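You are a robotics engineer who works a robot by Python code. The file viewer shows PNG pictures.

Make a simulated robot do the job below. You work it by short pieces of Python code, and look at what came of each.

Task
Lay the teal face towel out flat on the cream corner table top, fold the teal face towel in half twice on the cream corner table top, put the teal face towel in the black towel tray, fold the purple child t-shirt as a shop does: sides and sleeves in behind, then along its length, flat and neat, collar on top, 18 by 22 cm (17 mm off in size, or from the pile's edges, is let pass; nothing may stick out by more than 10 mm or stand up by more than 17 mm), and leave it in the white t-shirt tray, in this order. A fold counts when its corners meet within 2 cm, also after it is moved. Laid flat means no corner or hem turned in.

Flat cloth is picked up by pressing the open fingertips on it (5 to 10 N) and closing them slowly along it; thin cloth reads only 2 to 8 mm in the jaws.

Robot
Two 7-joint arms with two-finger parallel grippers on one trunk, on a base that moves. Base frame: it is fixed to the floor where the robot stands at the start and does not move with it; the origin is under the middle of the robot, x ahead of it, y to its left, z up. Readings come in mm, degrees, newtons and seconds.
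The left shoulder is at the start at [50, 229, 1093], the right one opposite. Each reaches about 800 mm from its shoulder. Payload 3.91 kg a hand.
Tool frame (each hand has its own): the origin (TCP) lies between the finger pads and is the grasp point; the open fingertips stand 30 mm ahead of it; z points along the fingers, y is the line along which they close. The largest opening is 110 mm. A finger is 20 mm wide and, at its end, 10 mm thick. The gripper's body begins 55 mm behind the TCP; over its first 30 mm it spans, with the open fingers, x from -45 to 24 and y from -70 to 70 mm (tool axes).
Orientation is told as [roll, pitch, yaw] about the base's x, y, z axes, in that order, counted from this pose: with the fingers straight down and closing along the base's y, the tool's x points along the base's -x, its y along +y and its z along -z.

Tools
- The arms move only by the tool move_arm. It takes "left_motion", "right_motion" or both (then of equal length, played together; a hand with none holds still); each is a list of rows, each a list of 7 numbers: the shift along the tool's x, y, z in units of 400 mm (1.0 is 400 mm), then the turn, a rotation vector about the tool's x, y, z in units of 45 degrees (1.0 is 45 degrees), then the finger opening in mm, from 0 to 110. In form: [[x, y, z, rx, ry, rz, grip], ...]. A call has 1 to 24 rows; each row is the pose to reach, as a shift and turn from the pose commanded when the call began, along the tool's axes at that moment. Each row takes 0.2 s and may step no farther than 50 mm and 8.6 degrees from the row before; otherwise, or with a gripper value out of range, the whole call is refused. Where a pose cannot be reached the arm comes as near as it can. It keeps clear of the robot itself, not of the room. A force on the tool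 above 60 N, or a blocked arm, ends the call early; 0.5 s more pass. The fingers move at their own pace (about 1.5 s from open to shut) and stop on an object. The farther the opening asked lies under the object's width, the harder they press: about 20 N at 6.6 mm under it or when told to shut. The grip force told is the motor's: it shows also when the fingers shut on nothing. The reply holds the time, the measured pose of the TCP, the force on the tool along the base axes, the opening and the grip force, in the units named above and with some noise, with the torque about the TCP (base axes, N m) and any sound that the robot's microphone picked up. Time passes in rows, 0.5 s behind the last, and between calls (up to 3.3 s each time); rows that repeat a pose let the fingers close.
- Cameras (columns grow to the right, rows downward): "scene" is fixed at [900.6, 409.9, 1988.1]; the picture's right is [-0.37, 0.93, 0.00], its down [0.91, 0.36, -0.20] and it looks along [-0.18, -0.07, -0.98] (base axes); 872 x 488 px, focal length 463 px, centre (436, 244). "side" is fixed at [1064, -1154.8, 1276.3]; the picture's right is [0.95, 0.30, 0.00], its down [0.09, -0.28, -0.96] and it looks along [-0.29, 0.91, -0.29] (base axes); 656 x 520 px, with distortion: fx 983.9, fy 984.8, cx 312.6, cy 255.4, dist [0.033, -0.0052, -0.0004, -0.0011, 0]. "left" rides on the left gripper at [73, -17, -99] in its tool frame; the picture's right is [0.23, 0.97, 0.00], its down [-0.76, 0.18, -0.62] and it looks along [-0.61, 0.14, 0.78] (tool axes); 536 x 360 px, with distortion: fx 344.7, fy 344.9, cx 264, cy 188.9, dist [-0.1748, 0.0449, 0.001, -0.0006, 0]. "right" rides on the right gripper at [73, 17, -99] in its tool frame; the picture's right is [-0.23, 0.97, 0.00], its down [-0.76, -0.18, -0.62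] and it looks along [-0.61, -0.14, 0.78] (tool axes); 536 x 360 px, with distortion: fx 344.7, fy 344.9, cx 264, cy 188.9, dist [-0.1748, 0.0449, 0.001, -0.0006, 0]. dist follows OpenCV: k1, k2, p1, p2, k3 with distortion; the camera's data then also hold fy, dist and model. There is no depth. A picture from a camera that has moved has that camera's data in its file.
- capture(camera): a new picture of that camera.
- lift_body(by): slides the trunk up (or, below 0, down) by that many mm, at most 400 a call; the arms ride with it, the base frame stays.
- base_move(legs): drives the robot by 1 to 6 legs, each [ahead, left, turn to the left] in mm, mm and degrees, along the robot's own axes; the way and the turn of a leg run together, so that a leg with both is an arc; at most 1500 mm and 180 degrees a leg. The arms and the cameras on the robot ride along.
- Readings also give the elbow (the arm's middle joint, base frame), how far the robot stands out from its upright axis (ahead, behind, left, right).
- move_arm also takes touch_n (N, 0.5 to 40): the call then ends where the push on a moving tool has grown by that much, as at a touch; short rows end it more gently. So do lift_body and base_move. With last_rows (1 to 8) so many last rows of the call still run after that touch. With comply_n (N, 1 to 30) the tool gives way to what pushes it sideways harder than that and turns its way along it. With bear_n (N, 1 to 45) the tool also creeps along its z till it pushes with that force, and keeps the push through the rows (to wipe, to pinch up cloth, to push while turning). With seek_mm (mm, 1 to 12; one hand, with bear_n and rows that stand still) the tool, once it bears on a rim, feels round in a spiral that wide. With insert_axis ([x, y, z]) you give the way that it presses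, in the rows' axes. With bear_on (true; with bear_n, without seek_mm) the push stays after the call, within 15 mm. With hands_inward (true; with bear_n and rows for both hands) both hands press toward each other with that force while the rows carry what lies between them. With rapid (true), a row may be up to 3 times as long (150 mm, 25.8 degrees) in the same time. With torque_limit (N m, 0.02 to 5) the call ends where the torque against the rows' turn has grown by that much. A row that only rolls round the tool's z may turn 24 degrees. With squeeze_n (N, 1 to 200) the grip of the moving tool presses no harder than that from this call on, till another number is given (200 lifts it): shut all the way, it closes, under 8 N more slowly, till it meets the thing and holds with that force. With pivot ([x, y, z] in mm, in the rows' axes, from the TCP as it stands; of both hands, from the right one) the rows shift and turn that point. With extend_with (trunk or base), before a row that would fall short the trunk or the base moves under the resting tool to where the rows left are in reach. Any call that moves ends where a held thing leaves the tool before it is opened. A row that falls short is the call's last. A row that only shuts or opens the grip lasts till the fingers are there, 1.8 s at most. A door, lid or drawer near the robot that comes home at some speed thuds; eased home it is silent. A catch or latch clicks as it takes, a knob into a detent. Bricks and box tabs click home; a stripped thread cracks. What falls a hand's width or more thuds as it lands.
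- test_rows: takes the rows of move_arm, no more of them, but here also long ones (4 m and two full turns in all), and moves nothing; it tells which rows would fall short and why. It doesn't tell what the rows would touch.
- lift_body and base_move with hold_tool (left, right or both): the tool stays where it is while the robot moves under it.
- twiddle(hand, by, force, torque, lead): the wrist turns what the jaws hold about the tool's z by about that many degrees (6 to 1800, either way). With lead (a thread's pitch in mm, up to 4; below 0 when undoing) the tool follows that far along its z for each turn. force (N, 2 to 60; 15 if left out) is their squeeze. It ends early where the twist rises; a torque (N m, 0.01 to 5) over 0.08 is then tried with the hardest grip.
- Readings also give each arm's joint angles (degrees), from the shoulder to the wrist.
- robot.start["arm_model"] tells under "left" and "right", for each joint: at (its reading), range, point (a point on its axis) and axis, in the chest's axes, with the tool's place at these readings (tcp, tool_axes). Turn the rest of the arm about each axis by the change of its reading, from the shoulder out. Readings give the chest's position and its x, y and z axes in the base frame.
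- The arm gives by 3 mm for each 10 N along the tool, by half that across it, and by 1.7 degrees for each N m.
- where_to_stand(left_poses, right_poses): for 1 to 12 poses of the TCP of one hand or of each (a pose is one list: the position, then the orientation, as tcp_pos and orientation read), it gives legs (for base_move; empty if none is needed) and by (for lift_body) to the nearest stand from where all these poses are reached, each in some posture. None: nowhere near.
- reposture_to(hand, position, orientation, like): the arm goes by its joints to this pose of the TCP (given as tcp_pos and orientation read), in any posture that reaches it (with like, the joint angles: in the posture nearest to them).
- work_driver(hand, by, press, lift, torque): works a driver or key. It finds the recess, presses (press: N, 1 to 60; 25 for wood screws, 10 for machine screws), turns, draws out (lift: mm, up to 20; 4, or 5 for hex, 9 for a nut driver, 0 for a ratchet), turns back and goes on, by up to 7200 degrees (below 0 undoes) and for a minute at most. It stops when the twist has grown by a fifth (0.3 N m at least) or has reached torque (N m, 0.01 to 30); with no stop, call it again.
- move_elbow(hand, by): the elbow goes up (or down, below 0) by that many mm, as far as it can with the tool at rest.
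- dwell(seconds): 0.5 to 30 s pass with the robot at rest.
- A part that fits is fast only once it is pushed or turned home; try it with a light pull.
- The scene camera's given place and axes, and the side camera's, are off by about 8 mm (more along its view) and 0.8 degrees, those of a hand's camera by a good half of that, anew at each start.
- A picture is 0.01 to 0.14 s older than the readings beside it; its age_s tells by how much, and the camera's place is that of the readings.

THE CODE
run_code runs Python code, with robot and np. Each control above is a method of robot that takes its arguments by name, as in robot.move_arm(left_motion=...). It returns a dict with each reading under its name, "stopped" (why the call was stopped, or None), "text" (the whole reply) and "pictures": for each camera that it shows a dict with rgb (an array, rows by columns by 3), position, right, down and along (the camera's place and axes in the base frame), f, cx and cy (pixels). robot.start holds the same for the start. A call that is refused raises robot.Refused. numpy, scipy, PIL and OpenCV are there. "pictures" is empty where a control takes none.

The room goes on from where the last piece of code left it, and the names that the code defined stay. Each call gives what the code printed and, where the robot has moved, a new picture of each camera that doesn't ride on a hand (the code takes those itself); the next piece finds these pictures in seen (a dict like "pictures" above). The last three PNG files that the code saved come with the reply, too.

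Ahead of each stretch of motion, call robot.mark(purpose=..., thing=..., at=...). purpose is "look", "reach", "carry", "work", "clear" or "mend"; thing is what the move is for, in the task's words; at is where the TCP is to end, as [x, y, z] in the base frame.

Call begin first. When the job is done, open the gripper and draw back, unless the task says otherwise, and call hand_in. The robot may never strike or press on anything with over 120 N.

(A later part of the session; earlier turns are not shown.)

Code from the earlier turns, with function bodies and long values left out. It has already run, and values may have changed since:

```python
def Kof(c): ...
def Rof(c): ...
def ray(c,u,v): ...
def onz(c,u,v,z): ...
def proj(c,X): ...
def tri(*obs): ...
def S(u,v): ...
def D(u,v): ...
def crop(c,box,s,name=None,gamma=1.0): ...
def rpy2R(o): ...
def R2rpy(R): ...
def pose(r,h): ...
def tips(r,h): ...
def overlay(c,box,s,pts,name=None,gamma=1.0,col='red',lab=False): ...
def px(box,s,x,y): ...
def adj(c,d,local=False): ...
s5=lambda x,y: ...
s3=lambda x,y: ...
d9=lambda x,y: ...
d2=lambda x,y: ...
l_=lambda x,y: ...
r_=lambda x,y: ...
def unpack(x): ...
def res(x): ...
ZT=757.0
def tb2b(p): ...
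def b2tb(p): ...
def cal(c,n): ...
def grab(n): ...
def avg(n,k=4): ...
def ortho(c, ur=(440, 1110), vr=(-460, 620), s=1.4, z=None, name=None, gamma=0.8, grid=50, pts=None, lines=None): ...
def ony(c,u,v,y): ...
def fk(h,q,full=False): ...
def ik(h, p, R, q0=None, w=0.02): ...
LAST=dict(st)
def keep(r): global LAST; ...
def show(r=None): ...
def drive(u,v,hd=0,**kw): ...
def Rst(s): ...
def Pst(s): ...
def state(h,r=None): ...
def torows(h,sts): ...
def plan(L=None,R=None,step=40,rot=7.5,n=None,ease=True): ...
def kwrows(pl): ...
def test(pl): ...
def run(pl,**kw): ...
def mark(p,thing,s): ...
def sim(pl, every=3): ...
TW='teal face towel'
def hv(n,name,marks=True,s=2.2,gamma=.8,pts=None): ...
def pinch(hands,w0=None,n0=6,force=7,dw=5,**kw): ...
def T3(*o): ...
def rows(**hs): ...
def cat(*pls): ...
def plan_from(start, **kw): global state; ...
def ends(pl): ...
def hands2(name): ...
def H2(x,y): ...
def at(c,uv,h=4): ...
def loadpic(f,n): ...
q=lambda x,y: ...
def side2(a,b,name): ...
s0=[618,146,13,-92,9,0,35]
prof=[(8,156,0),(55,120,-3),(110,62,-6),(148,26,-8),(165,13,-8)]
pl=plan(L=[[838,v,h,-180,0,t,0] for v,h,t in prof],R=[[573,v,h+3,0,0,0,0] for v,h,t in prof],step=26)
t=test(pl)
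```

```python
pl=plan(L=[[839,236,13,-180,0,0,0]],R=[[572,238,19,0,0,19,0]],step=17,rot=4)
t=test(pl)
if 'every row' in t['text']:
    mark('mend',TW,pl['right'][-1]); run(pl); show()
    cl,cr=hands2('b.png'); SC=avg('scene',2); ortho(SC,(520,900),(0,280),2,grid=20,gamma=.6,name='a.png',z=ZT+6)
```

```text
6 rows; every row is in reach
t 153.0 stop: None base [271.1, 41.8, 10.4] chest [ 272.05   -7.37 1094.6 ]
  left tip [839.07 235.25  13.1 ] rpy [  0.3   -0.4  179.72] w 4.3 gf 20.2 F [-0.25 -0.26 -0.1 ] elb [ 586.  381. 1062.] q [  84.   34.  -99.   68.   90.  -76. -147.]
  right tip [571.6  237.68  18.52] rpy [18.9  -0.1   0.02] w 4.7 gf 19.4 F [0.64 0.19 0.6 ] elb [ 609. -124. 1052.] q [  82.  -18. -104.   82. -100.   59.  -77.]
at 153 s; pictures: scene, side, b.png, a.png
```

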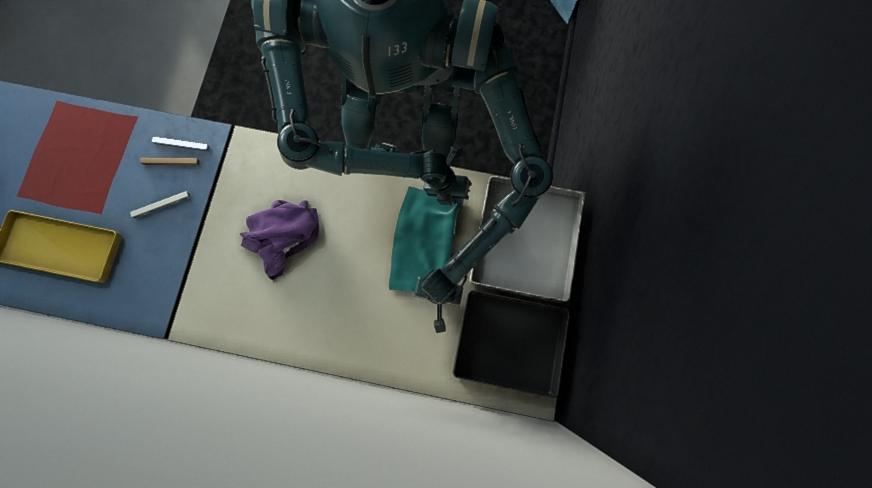

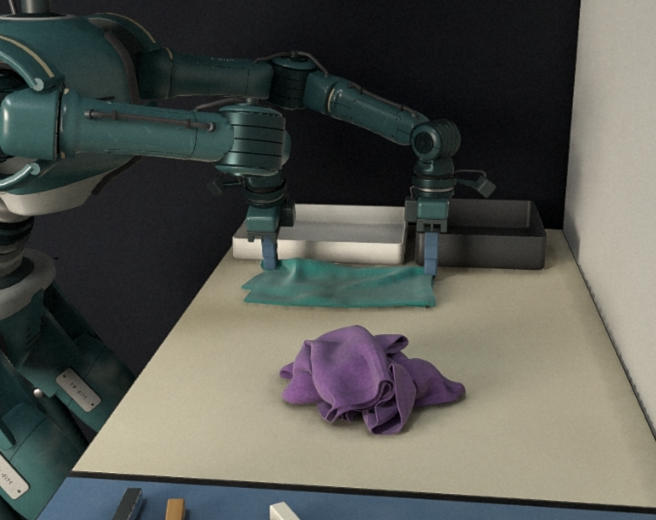

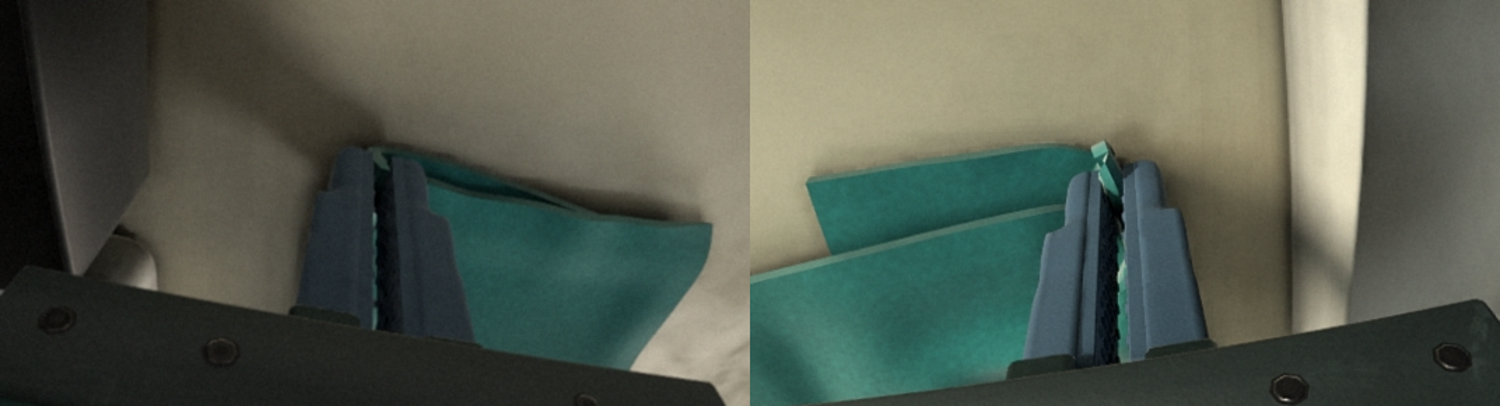

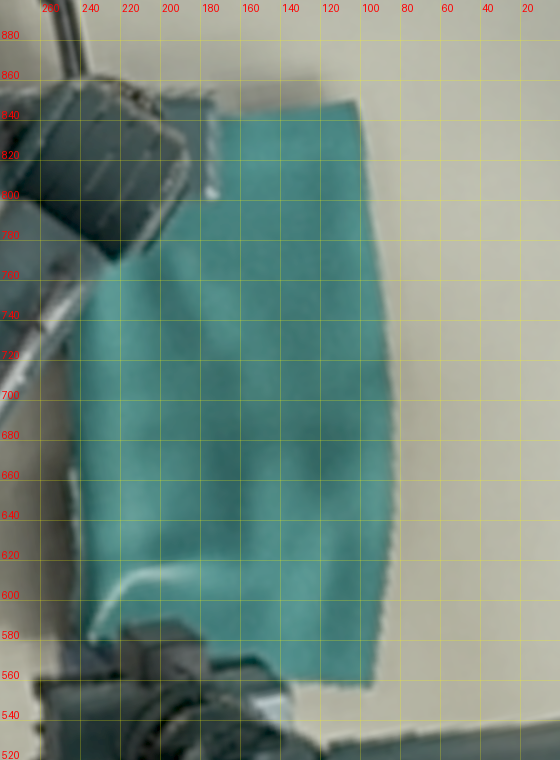

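```python
op=rows(left=[[839,237,13,-180,0,0,16],[839,241,16,-180,0,0,28],[839,244,28,-180,0,0,34],[839,240,48,-180,0,0,34]],
        right=[[572,239,19,0,0,18,16],[572,242,22,0,0,17,28],[572,244,34,0,0,17,34],[572,238,54,0,0,15,34]])
up=plan_from(ends(op),L=[[838,190,62,-180,0,2,32],[836,115,45,-176,0,6,32]],R=[[571,185,66,0,0,10,32],[568,105,48,3,0,6,32]],step=36)
pl=cat(op,up); t=test(pl)
if 'every row' in t['text']:
    mark('reach',TW,pl['right'][-1]); run(pl); show()
    cl,cr=hands2('b.png')
```

```text
9 rows; every row is in reach
t 155.2 stop: None base [271.1, 41.8, 10.4] chest [ 272.37   -7.32 1093.1 ]
  left tip [836.31 115.61  44.18] rpy [  -6.2     0.5  -175.98] w 31.2 gf 0.1 F [-0.35 -0.24 -0.4 ] elb [ 623.  296. 1075.] q [  87.   17. -100.   65.   88.  -84. -128.]
  right tip [568.25 104.55  48.08] rpy [ 6.2  -0.2   2.82] w 30.8 gf 0.0 F [-0.04  0.31  0.2 ] elb [ 632. -205. 1094.] q [  91.   -2. -104.  104.  -94.   70.  -76.]
at 155 s; pictures: scene, side, b.png
```

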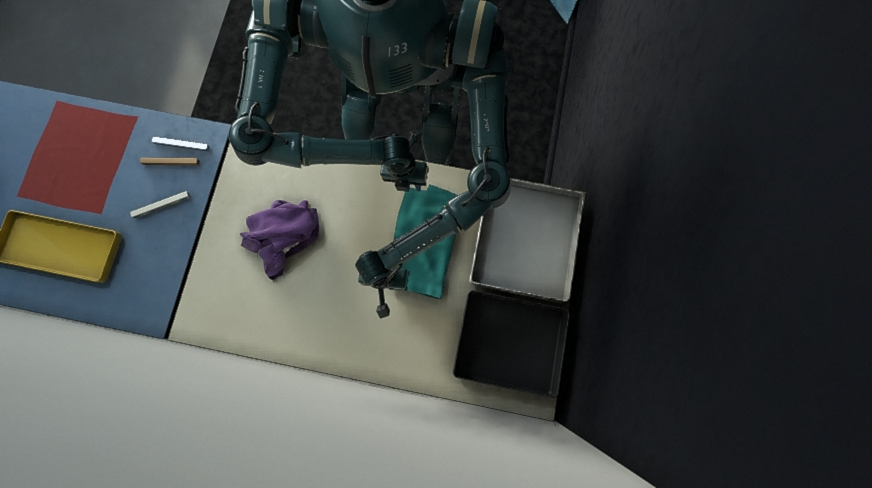

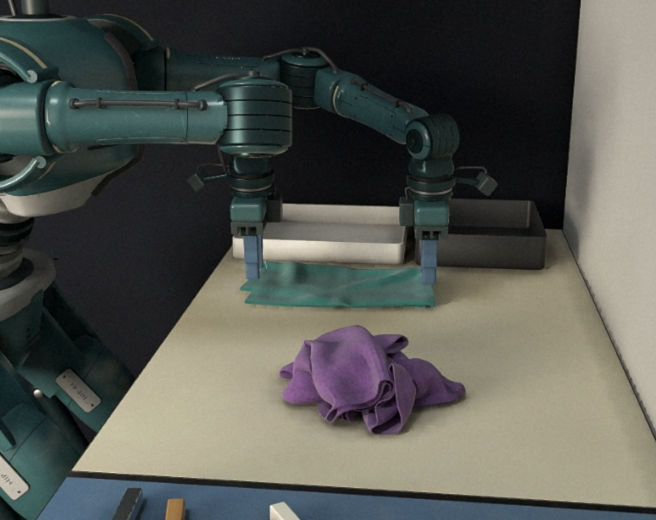

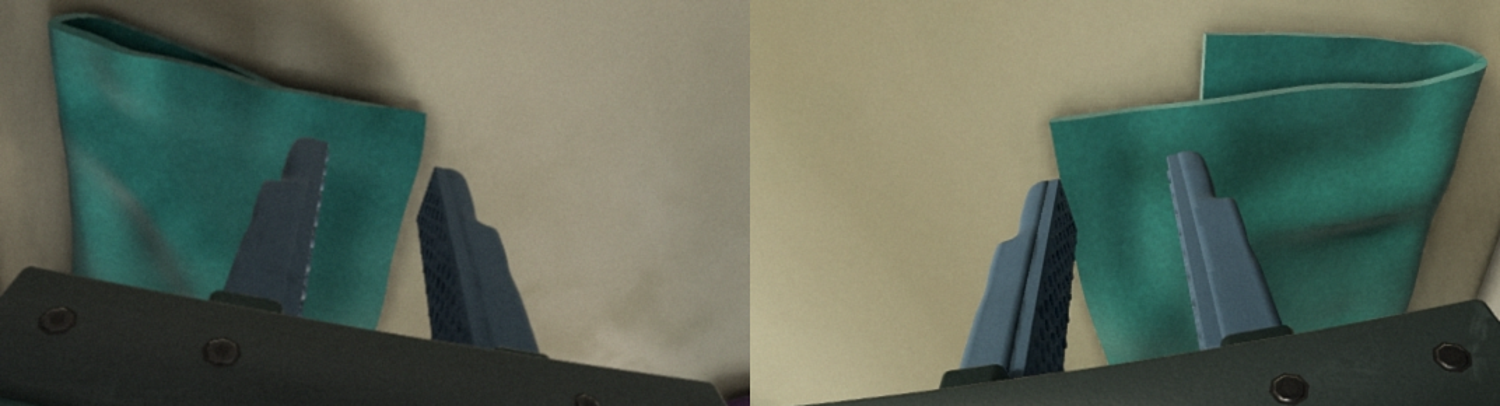

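```python
cL=at(cl,H2(426,114),5); cL2=at(cl,H2(410,175),4); cR=at(cr,H2(1051,122),4); cR2=at(cr,H2(1060,175),4); print(cL,cL2,cR,cR2)
sl=[cL[0]-13,cL[1]-1-3+16,7,-176,0,6,32]; sr=[cR[0]+14,cR[1]-1-3+16,10,-3,0,6,32]
pl=plan(L=[sl],R=[sr],step=22); mark('reach',TW,sr); run(pl)
r=pinch(['left','right'],n0=4,force=5); show()
cl,cr=hands2('b.png')
```

```text
[849.18 106.44] [823.58 103.44] [556.68  86.28] [578.36  84.17]
t 163.9 stop: None base [271.1, 41.8, 10.4] chest [ 271.82   -7.53 1093.1 ]
  left tip [835.58 118.53   5.38] rpy [  -6.2     0.8  -176.18] w 7.8 gf 4.8 F [-0.65  0.32  4.7 ] elb [ 622.  293. 1058.] q [  84.   17. -102.   63.   87.  -79. -128.]
  right tip [570.45 100.67   6.47] rpy [ 6.1   0.1  -2.68] w 7.4 gf 3.3 F [0.28 0.97 4.5 ] elb [ 631. -204. 1071.] q [  87.   -2. -108.  102.  -99.   68.  -71.]
at 164 s; pictures: scene, side, b.png
```

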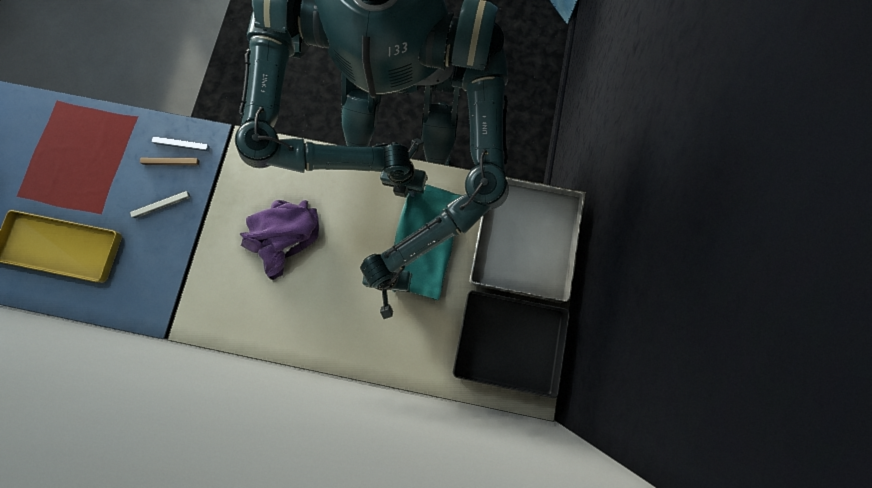

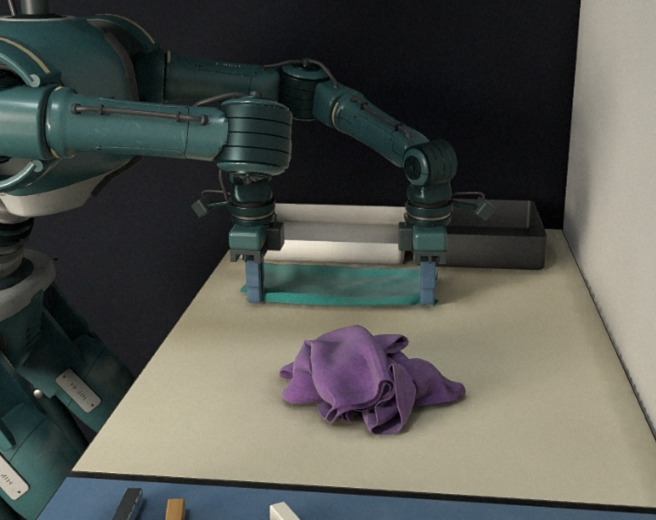

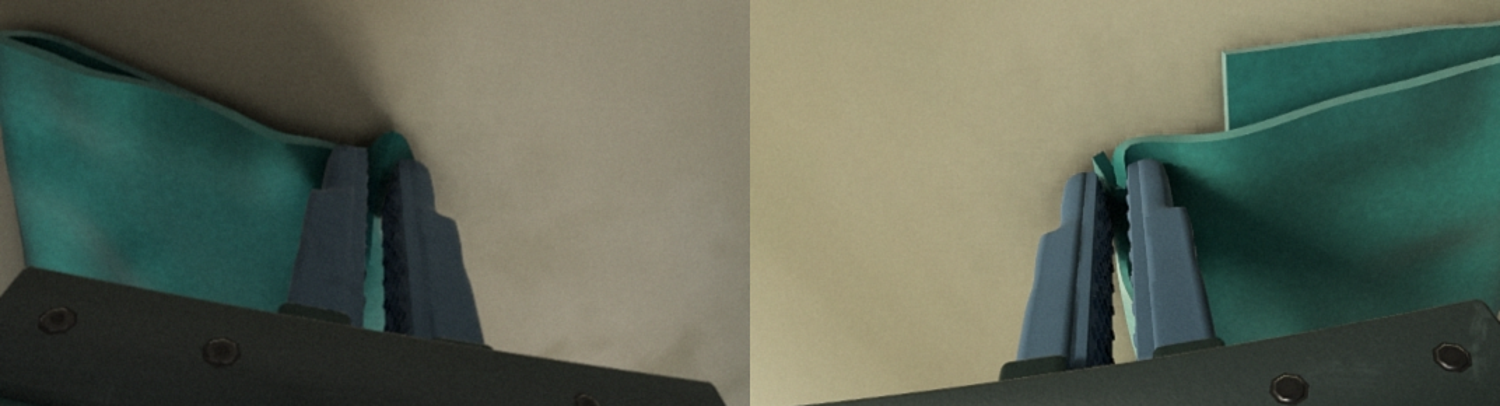

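```python
pl=plan(L=[[834,115,120,-178,3,0,0],[830,60,255,-180,8,-6,0],[827,-62,300,-180,12,-12,0]],R=[[568,108,122,-1,0,3,0],[565,58,257,0,0,-4,0],[562,-62,302,0,0,-8,0]],step=38)
t=test(pl)
if 'every row' in t['text']:
    mark('work',TW,pl['right'][-1]); run(pl); show()
    cl,cr=hands2('b.png')
```

```text
12 rows; every row is in reach
t 166.9 stop: None base [271.1, 41.8, 10.4] chest [ 272.37   -7.32 1092.9 ]
  left tip [829.73 -60.98 298.13] rpy [  12.5    11.8  -178.48] w 3.9 gf 19.6 F [-0.59  0.11 -0.6 ] elb [ 618.  222. 1188.] q [ 107.    4.  -84.   60.   98.  -88. -122.]
  right tip [562.96 -62.31 300.41] rpy [-8.2   0.4  -0.28] w 4.7 gf 20.1 F [-0.59  0.11 -0.3 ] elb [ 576. -330. 1246.] q [121.  21. -84. 114. -56. 102. -84.]
at 169 s; pictures: scene, side, b.png
```

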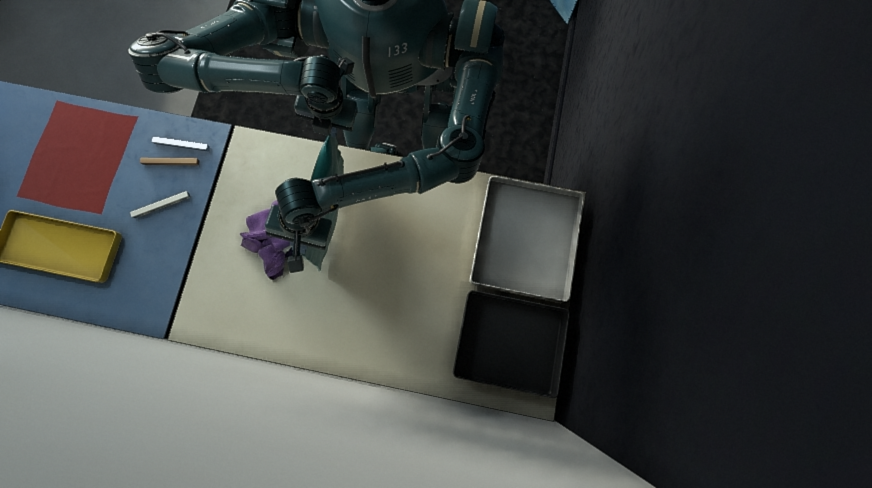

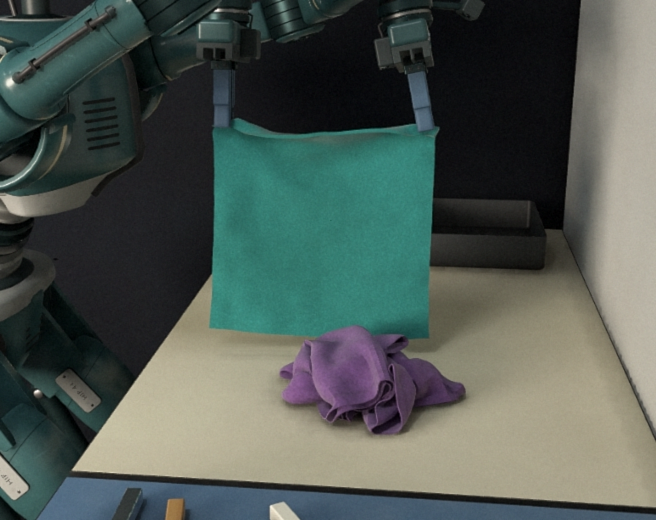

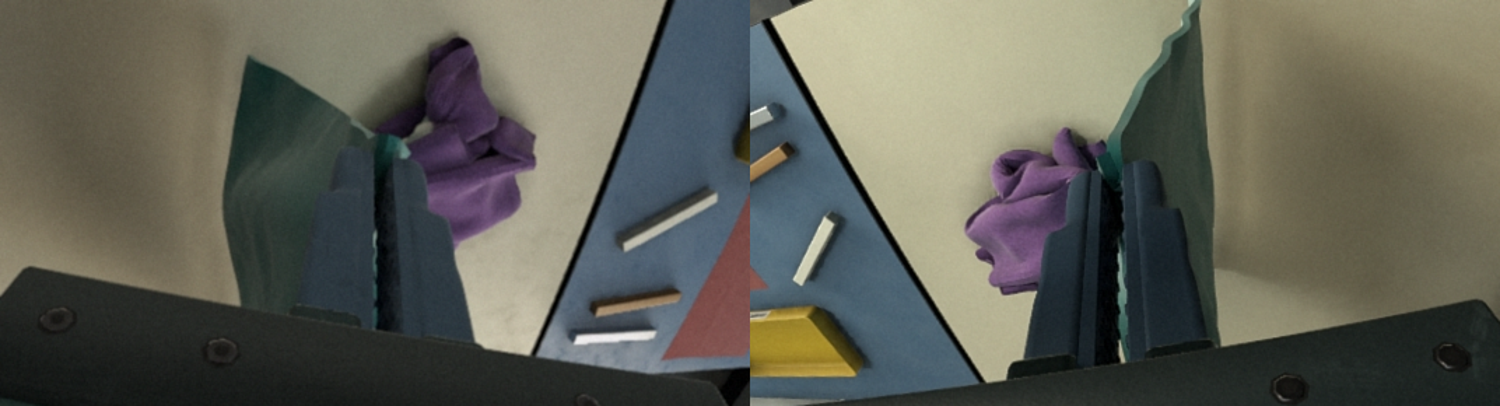

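```python
prof=[(-22,277,10,-8),(35,240,6,-3),(105,188,2,0),(172,126,0,0)]
pl=plan(L=[[828,v,h,-180,tu,tv,0] for v,h,tu,tv in prof],R=[[562,v,h+3,0,0,max(tv,(v-60)/25),0] for v,h,tu,tv in prof],step=28)
t=test(pl)
if 'every row' in t['text']:
    mark('work',TW,pl['right'][-1]); run(pl); show()
    cl,cr=hands2('b.png'); SC=avg('scene',2); ortho(SC,(500,880),(-40,240),2,grid=20,gamma=.6,name='a.png',z=ZT+3)
```

```text
12 rows; every row is in reach
t 175.1 stop: None base [271.1, 41.8, 10.4] chest [ 272.35   -7.42 1092.9 ]
  left tip [826.72 172.89 126.5 ] rpy [ -0.1    0.   179.82] w 4.3 gf 19.8 F [-0.53 -0.11 -0.3 ] elb [ 597.  365. 1110.] q [  94.   31.  -95.   75.   94.  -88. -136.]
  right tip [561.37 172.68 128.39] rpy [ 4.4  -0.3  -0.08] w 4.7 gf 20.1 F [-0.13  0.43  0.3 ] elb [ 609. -136. 1159.] q [104. -15. -98.  90. -78.  74. -76.]
at 176 s; pictures: scene, side, b.png, a.png
```

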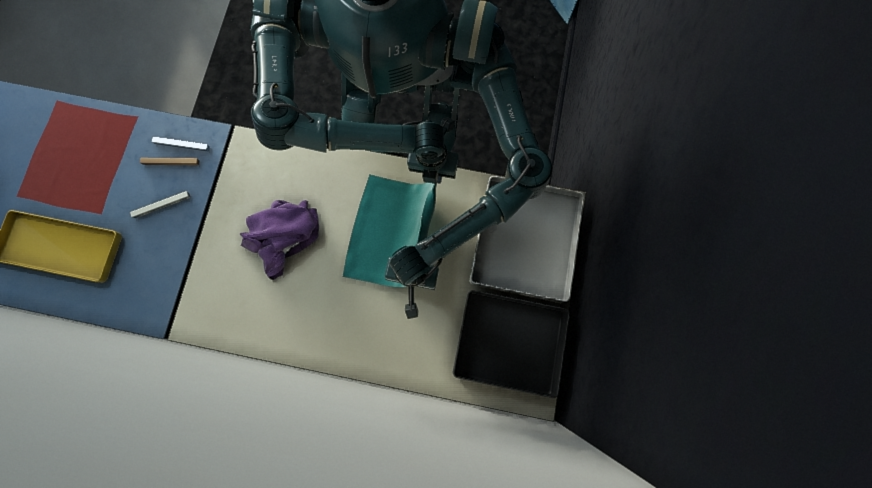

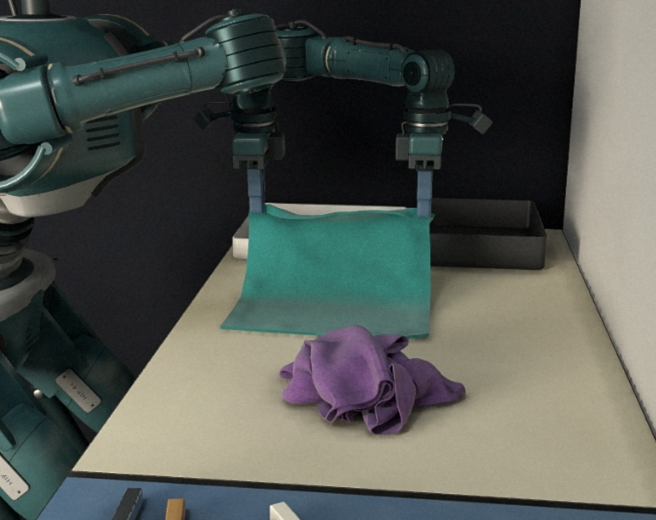

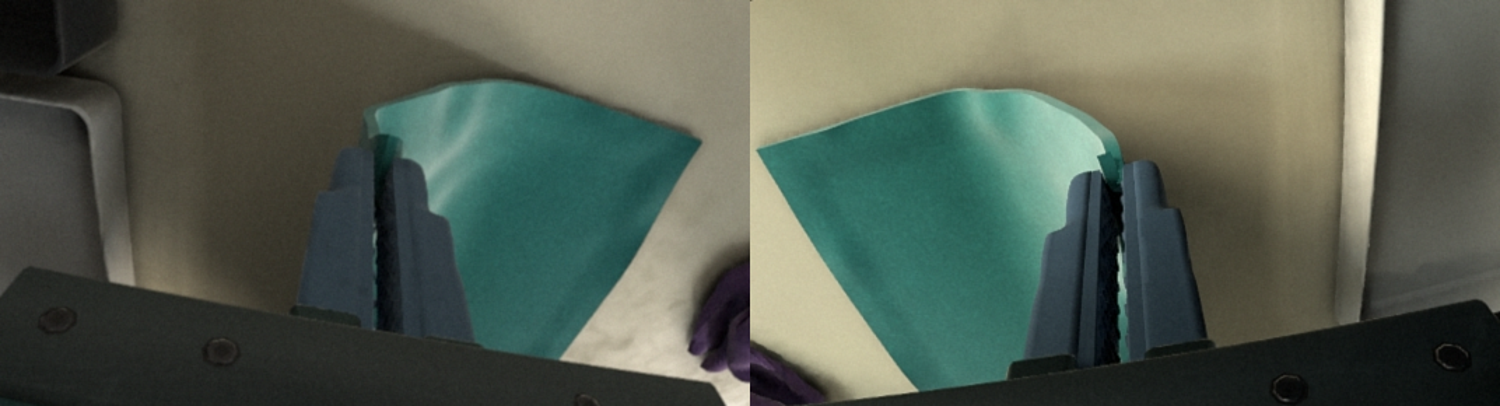

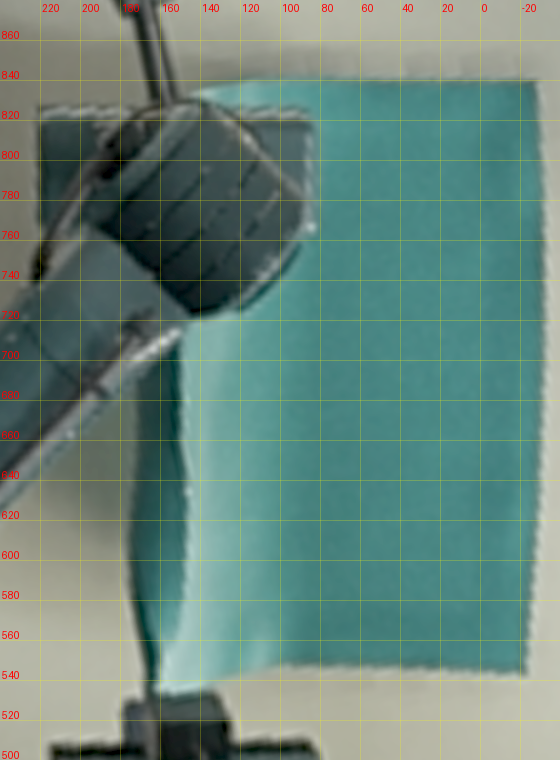

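```python
bL=at(cl,H2(702,141),3); bR=at(cr,H2(757,150),3); print(bL,bR)
vl,vr=bL[1]+25,bR[1]+25; ul,ur=bL[0]-13,bR[0]+15
prof=[(122,122,0),(68,102,-4),(28,63,-9),(6,31,-13),(0,15,-15)]
pl=plan(L=[[ul,vl+v,h,-180,0,tv,0] for v,h,tv in prof],R=[[ur,vr+v,h+3,0,0,tv,0] for v,h,tv in prof],step=24)
t=test(pl)
if 'every row' in t['text']:
    mark('work',TW,pl['right'][-1]); run(pl); show()
    cl,cr=hands2('b.png')
```

```text
[838.61 -25.87] [542.27 -27.66]
11 rows; every row is in reach
t 178.2 stop: None base [271.1, 41.8, 10.4] chest [ 272.35   -7.42 1092.8 ]
  left tip [826.15  -1.27  15.32] rpy [  15.      0.2  -179.78] w 3.9 gf 20.0 F [-0.61  0.01 -0.1 ] elb [ 624.  272. 1037.] q [  80.   13.  -93.   63.   94.  -69. -132.]
  right tip [558.26  -2.78  18.71] rpy [-14.9    0.2    0.12] w 4.3 gf 20.1 F [-0.1   0.02  0.2 ] elb [ 629. -202. 1131.] q [  99.   -3. -117.  109.  -85.   76.  -72.]
at 178 s; pictures: scene, side, b.png
```

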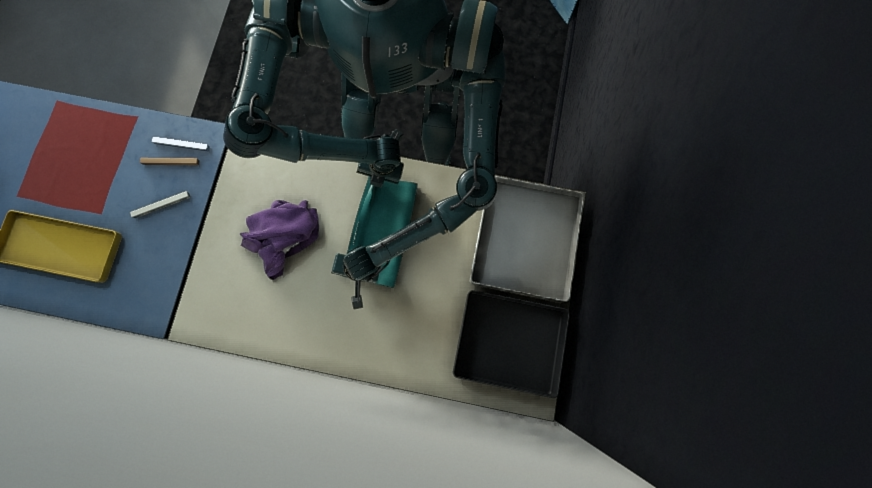

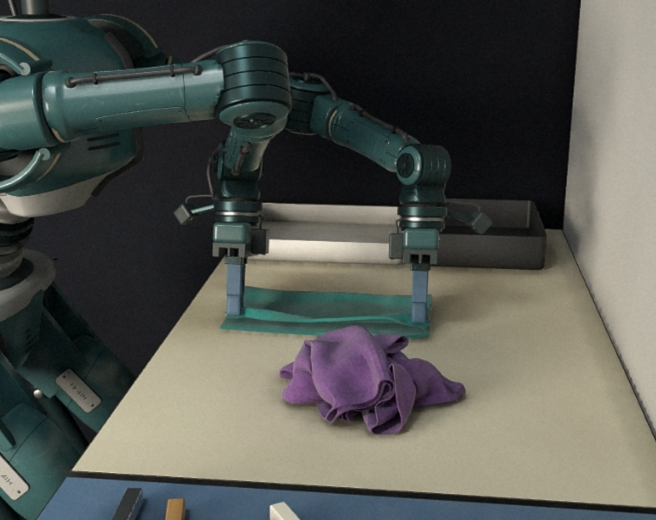

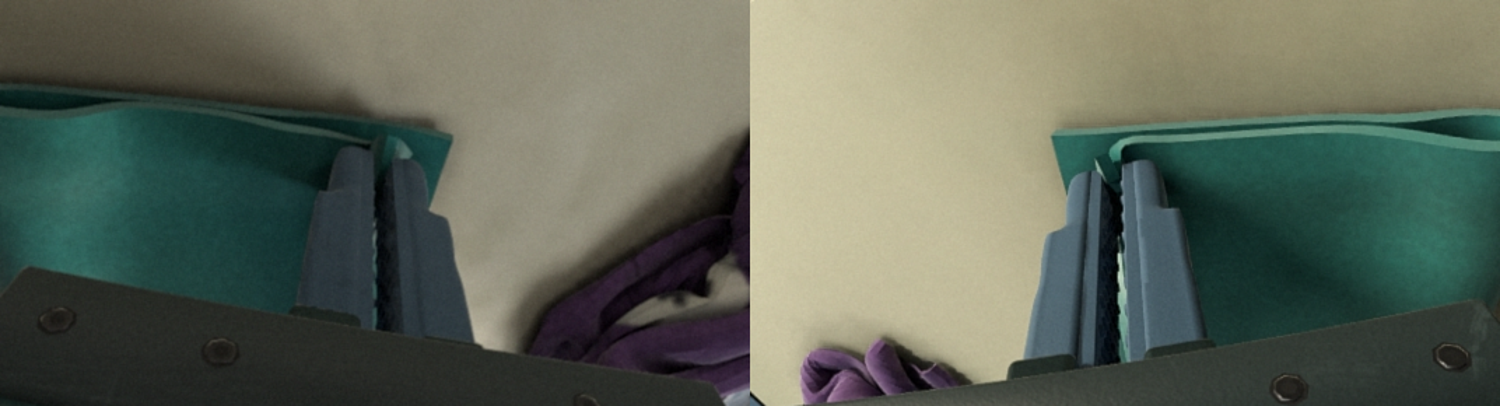

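```python
pl=rows(left=[[ul,vl+dv,h,-180,0,tv,g] for dv,h,tv,g in[(-1,15,-15,18),(-4,15,-15,34),(-7,17,-15,46),(-7,26,-14,48),(-4,45,-11,48),(5,65,-7,46)]],
        right=[[ur,vr+dv,h+3,0,0,tv,g] for dv,h,tv,g in[(-1,15,-15,18),(-4,15,-15,34),(-7,17,-15,46),(-7,26,-14,48),(-4,45,-11,48),(0,65,-7,46)]])
mark('clear',TW,pl['right'][-1]); run(pl); show()
cl,cr=hands2('b.png')
```

```text
t 180.1 stop: None base [271.2, 41.8, 10.4] chest [ 272.43   -7.54 1092.8 ]
  left tip [826.05   3.97  64.92] rpy [  6.9   -0.3  179.92] w 45.2 gf 0.1 F [-0.43 -0.13 -0.1 ] elb [ 630.  256. 1070.] q [  86.   10.  -94.   62.   93.  -79. -128.]
  right tip [556.73  -2.94  68.03] rpy [-7.1  -0.1   0.12] w 45.2 gf 0.0 F [-0.5  0.6 -0.1] elb [ 626. -245. 1159.] q [ 104.    5. -110.  117.  -84.   74.  -72.]
at 180 s; pictures: scene, side, b.png
```

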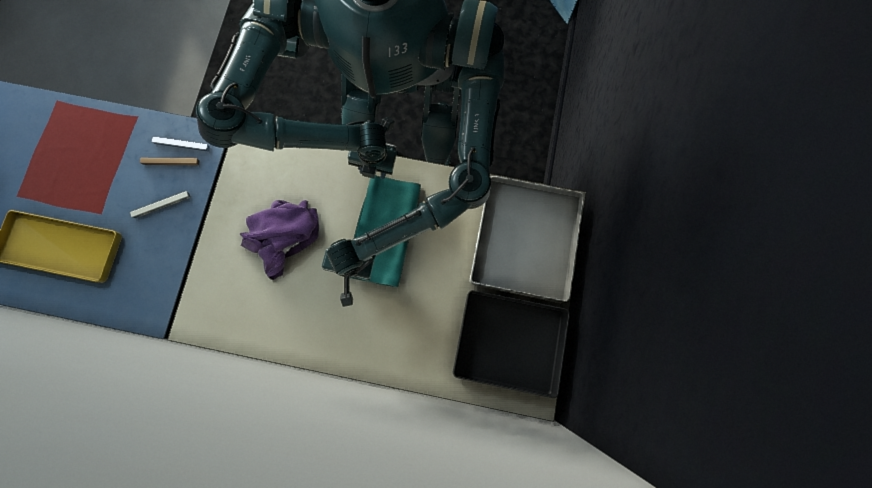

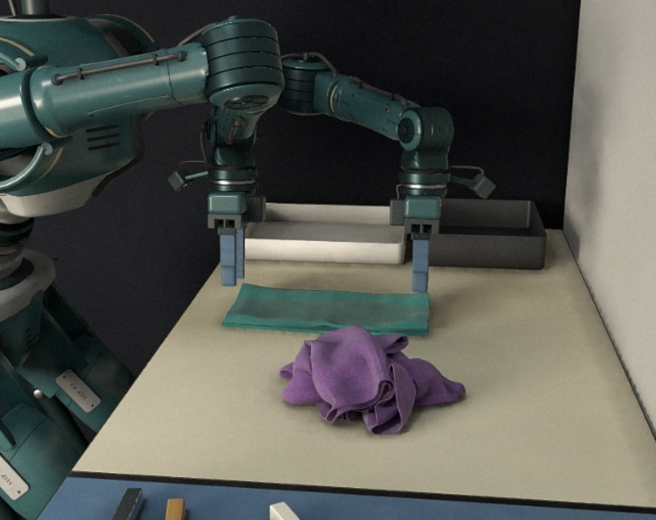

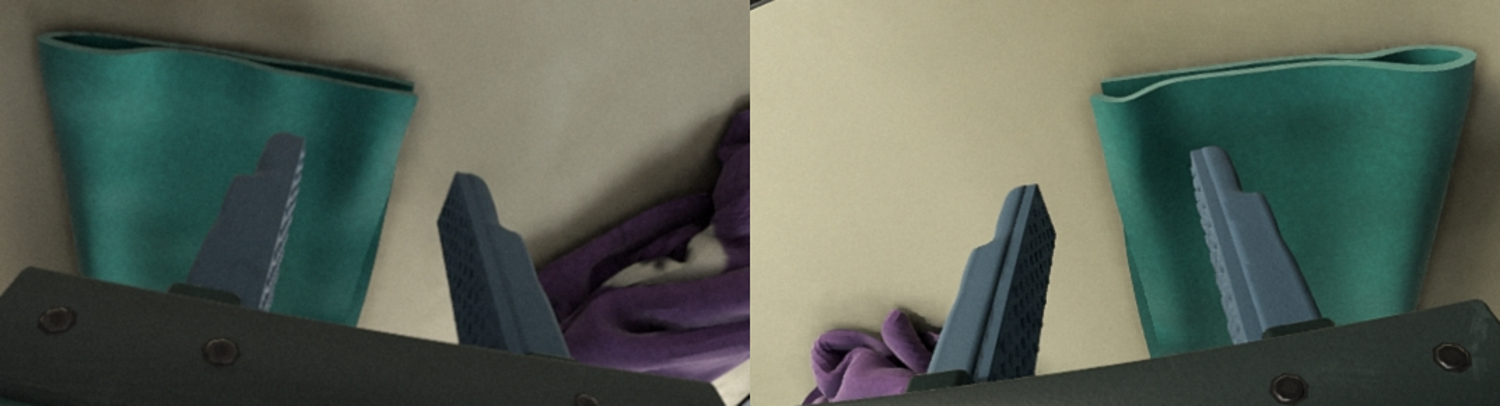

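```python
print('far',at(cl,H2(413,84),3),at(cl,H2(418,97),7),at(cl,H2(38,40),8),'near',at(cr,H2(1101,82),3),at(cr,H2(1090,97),8),at(cr,H2(1477,56),8))
pl=plan(L=[[828,75,72,-135,-5,-10,40],[826,102,50,-90,-11,-11,34]],R=[[660,-40,90,-35,-3,3,40],[790,-30,75,-80,-9,10,36],[826,-16,53,-90,-11,11,34]])
sim(pl,20); t=test(pl)
if 'every row' in t['text']:
    mark('reach',TW,pl['right'][-1]); run(pl); show()
    cl,cr=hands2('b.png')
```

```text
far [839.59 -13.89] [835.98 -16.28] [836.23 128.84] near [541.73 -14.39] [545.35 -19.09] [550.37 128.73]
Traceback (most recent call last):
  File "code61", line 3, in <module>
    pl=plan(L=[[828,75,72,-135,-5,-10,40],[826,102,50,-90,-11,-11,34]],R=[[660,-40,90,-35,-3,3,40],[790,-30,75,-80,-9,10,36],[826,-16,53,-90,-11,11,34]])
  File "code11", line 25, in plan
    F={h:PchipInterpolator(t,w) for h,w in W.items()}
         ~~~~~~~~~~~~~~~~~^^^^^
ValueError: The length of `y` along `axis`=0 doesn't match the length of `x`
at 180 s; pictures: none, as the robot has not moved
```

```python
SC=avg('scene',2); a=ortho(SC,(500,880),(-60,180),2,grid=20,gamma=.6,z=ZT+5); b=ortho(cl,(700,880),(-60,180),3,grid=20,gamma=.6,z=ZT+6); side2(a,b,'a.png'); print(cl['position'],LAST['left_tcp_pos'])
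```

```text
[875.29 198.31 948.21] [811.6, 154.9, 851.7]
at 180 s; pictures: a.png
```

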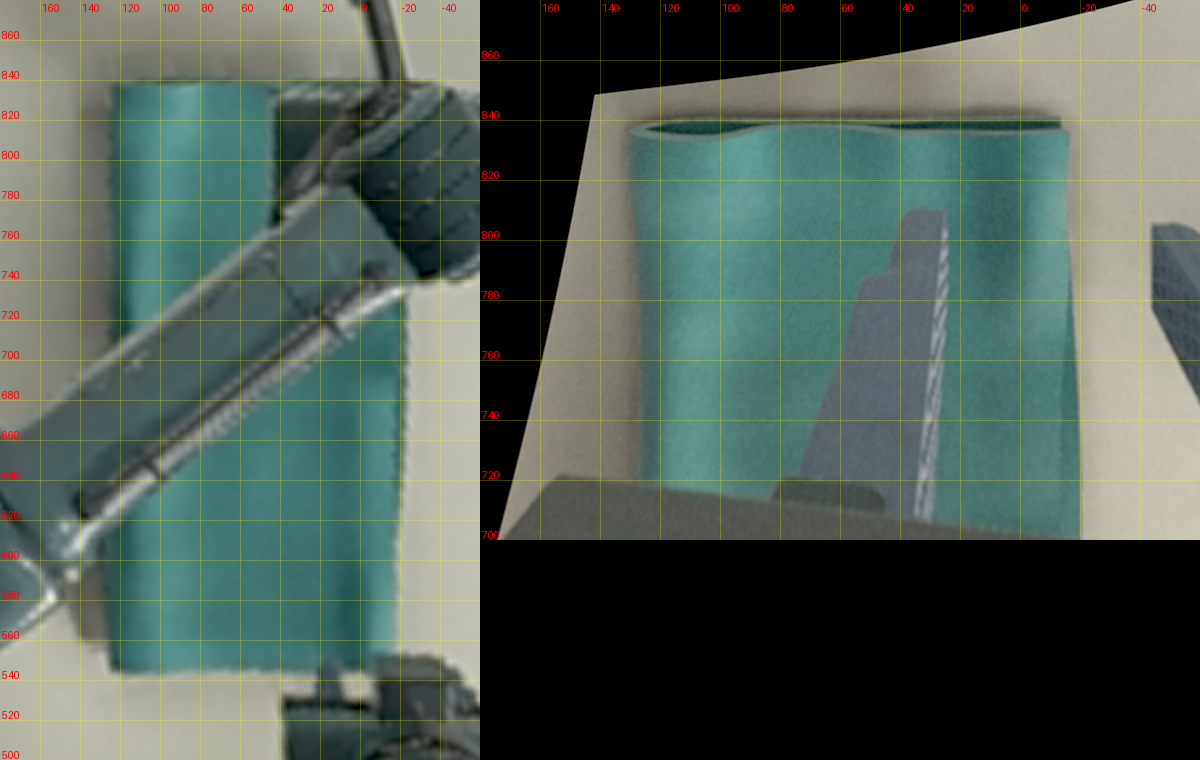

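```python
pl=plan(L=[[828,50,75,-155,-3,-9,42],[827,105,65,-105,-9,-11,36],[826,112,48,-90,-11,-11,34]],R=[[660,-30,90,-35,-3,3,40],[790,-20,75,-80,-9,10,36],[826,-4,51,-90,-11,11,34]])
sim(pl,20); t=test(pl)
if 'every row' in t['text']:
    mark('reach',TW,pl['right'][-1]); run(pl); show()
    cl,cr=hands2('b.png')
```

```text
left 0 [ 826.    9.   67. -178.   -1.   -7.   46.] q [  86.   11.  -93.   63.   93.  -79. -127.] err 0 0 elb [ 630.  260. 1071.]
left 14 [826. 112.  48. -90. -11. -11.  34.] q [ 84.  21. -94.  57. 104. -84. -55.] err 0 0 elb [ 617.  314. 1061.]
right 0 [567.  -7.  71.  -3.  -0.  -6.  45.] q [ 104.    7. -110.  117.  -84.   73.  -71.] err 0 0 elb [ 625. -257. 1160.]
right 14 [826.  -4.  51. -90. -11.  11.  34.] q [  89.    1. -107.   43.  -62.   79.  -52.] err 0 0 elb [ 633. -223. 1081.]
15 rows; every row is in reach
t 183.7 stop: None base [271.1, 41.8, 10.4] chest [ 272.31   -7.62 1091.5 ]
  left tip [826.18 112.41  47.8 ] rpy [-11.1  -11.   -88.78] w 33.1 gf 0.0 F [-0.12 -0.08 -0.3 ] elb [ 617.  314. 1063.] q [ 85.  21. -96.  57. 106. -84. -56.]
  right tip [826.49  -3.82  50.21] rpy [-11.3   10.9  -90.98] w 33.1 gf 0.0 F [0.17 0.38 0.1 ] elb [ 632. -222. 1079.] q [  89.    1. -107.   42.  -62.   80.  -53.]
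at 184 s; pictures: scene, side, b.png
```

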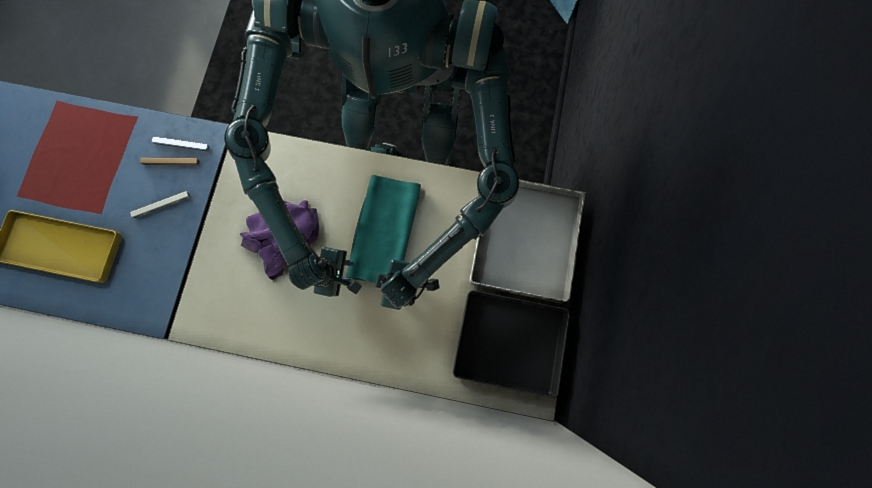

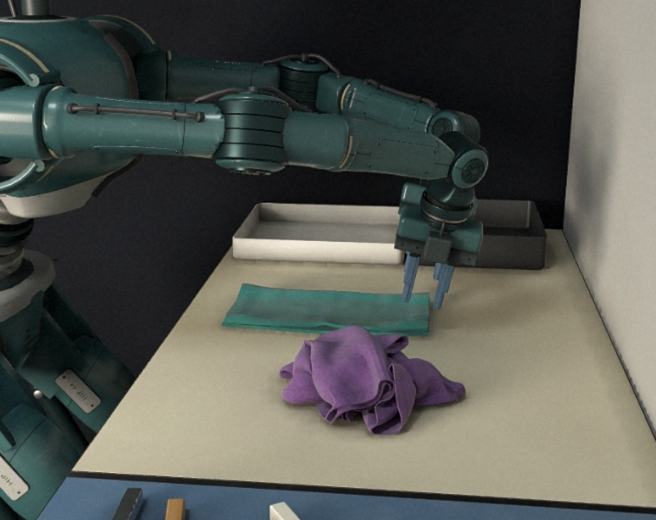

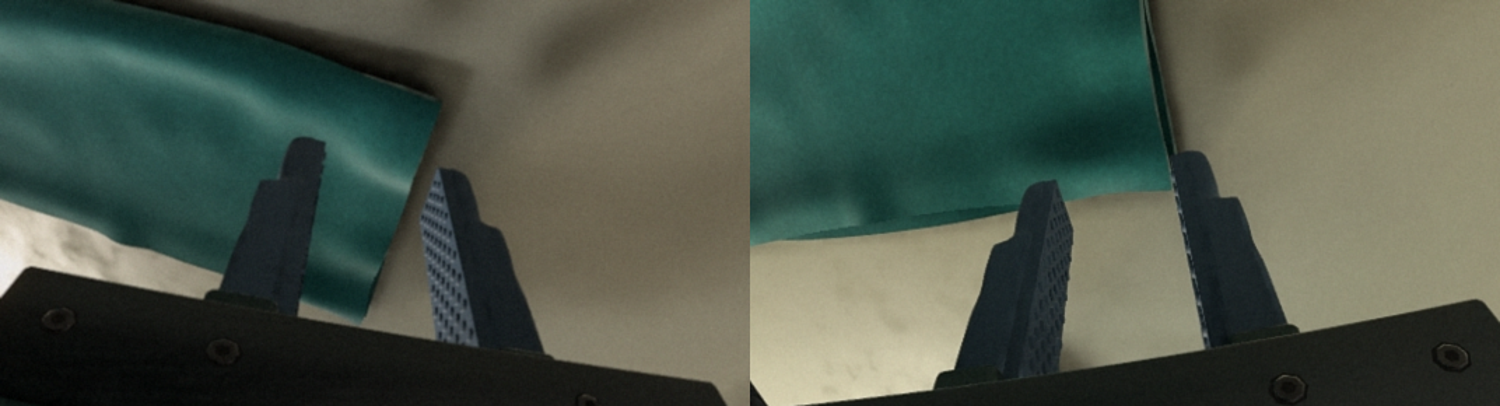

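```python
eL=at(cl,H2(441,101),6); eL2=at(cl,H2(425,148),6); eR=at(cr,H2(1172,190),7); eR2=at(cr,H2(1168,125),3); print(eL,eL2,eR,eR2)
def scoop(ut,v,ht,yaw,tv,seq):
    # the finger on the cloth (on the -u side) stays at (ut,ht)
    return np.array([[ut+w/2*np.cos(np.radians(tu)),v,ht+w/2*np.sin(np.radians(tu)),yaw,tu,tv,g] for w,tu,g in seq])
seq=[(33,-7,33)]*4+[(29,-7,29),(25,0,25),(21,7,21),(17,11,17),(12,11,12),(8,9,0),(7,9,0),(7,9,0)]
A=scoop(eL2[0]-30,eL[1]-16,12,-90,-10,seq); B=scoop(eR2[0]-30,eR[1]+13,15,-90,10,seq)
pl=plan(L=[A[0]],R=[B[0]],step=22); t=test(cat(pl,{'left':A,'right':B}))
if 'every row' in t['text']:
    mark('reach',TW,B[0]); run(pl)
    run({'left':A,'right':B},bear_n=4.5); show()
    cl,cr=hands2('b.png')
```

```text
[837.25 124.24] [837.5  103.35] [833.03 -19.21] [835.01   5.19]
15 rows; every row is in reach
t 187.5 stop: None base [271.2, 41.8, 10.4] chest [ 271.74   -7.41 1093.  ]
  left tip [811.47 105.22   7.83] rpy [  9.4   -9.8  -90.78] w 7.8 gf 11.1 F [ 1.03 -0.49  4.8 ] elb [ 593.  368. 1056.] q [  83.   32. -101.   86.   83.  -62.  -34.]
  right tip [809.03  -4.76  11.64] rpy [  9.5    9.8  -89.18] w 7.8 gf 12.2 F [1.68 1.42 5.8 ] elb [ 631. -273. 1112.] q [  95.   10. -120.   77.  -82.   51.  -25.]
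at 187 s; pictures: scene, side, b.png
```

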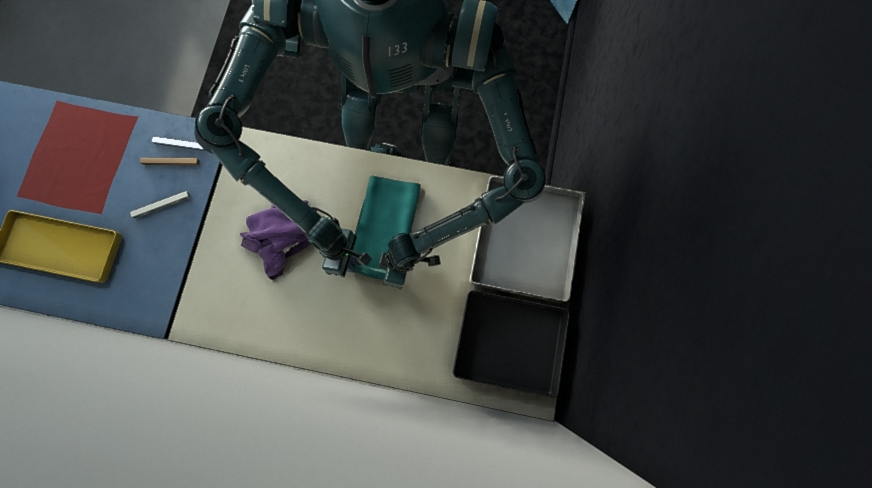

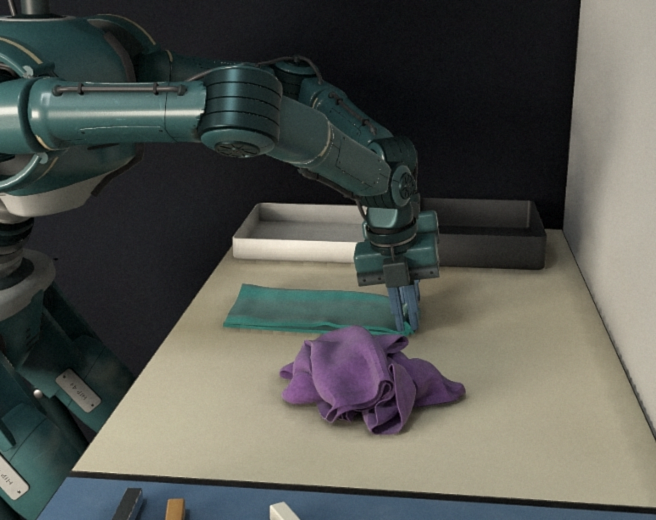

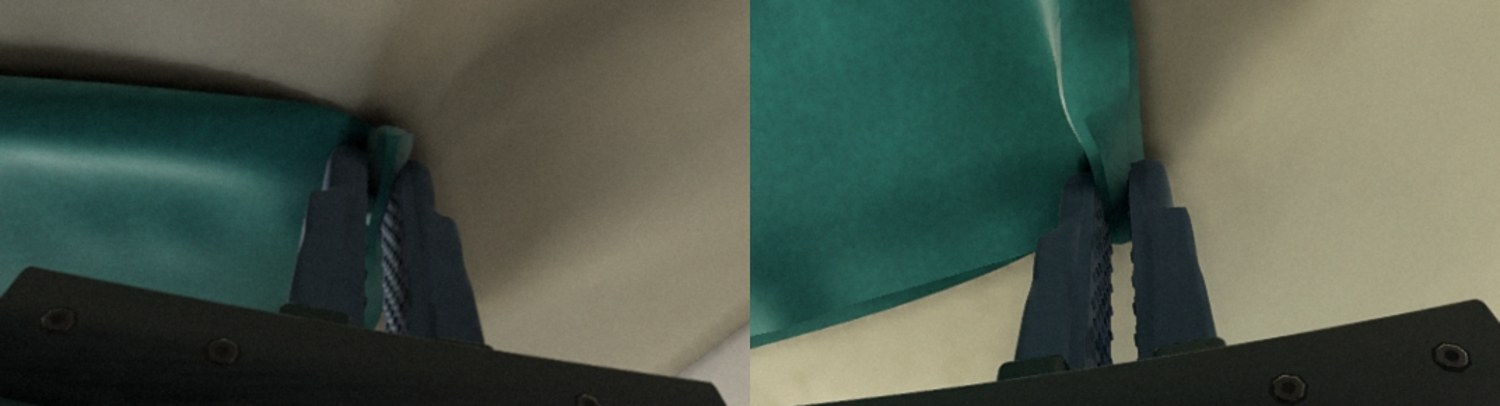

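```python
sl,sr=state('left'),state('right')
prof=[(797,45,5),(755,95,2),(690,122,2)]
pl=plan(L=[[u+1,sl[1]+1,h,-90,tu,-10,0] for u,h,tu in prof],R=[[u-1,sr[1]-1,h+3,-90,tu,10,0] for u,h,tu in prof],step=26)
t=test(pl)
if 'every row' in t['text']:
    mark('work',TW,[573,sr[1],22,-90,12,10,0]); run(pl); show()
    cl,cr=hands2('b.png'); SD=avg('side',2); crop(SD,(210,210,400,350),6,'a.png',.7)
```

```text
8 rows; every row is in reach
t 189.4 stop: None base [271.1, 41.8, 10.4] chest [ 272.25   -7.4  1092.  ]
  left tip [689.96 106.39 119.7 ] rpy [  2.   -10.3  -89.88] w 7.4 gf 11.4 F [ 0.05 -2.55  0.  ] elb [ 560.  420. 1109.] q [ 95.  43. -95. 113.  94. -76. -20.]
  right tip [688.42  -6.48 123.79] rpy [  1.7   10.2  -89.98] w 7.8 gf 12.7 F [ 0.24  3.01 -0.3 ] elb [ 605. -320. 1191.] q [ 111.   19. -113.  104.  -73.   60.  -12.]
at 190 s; pictures: scene, side, b.png, a.png
```

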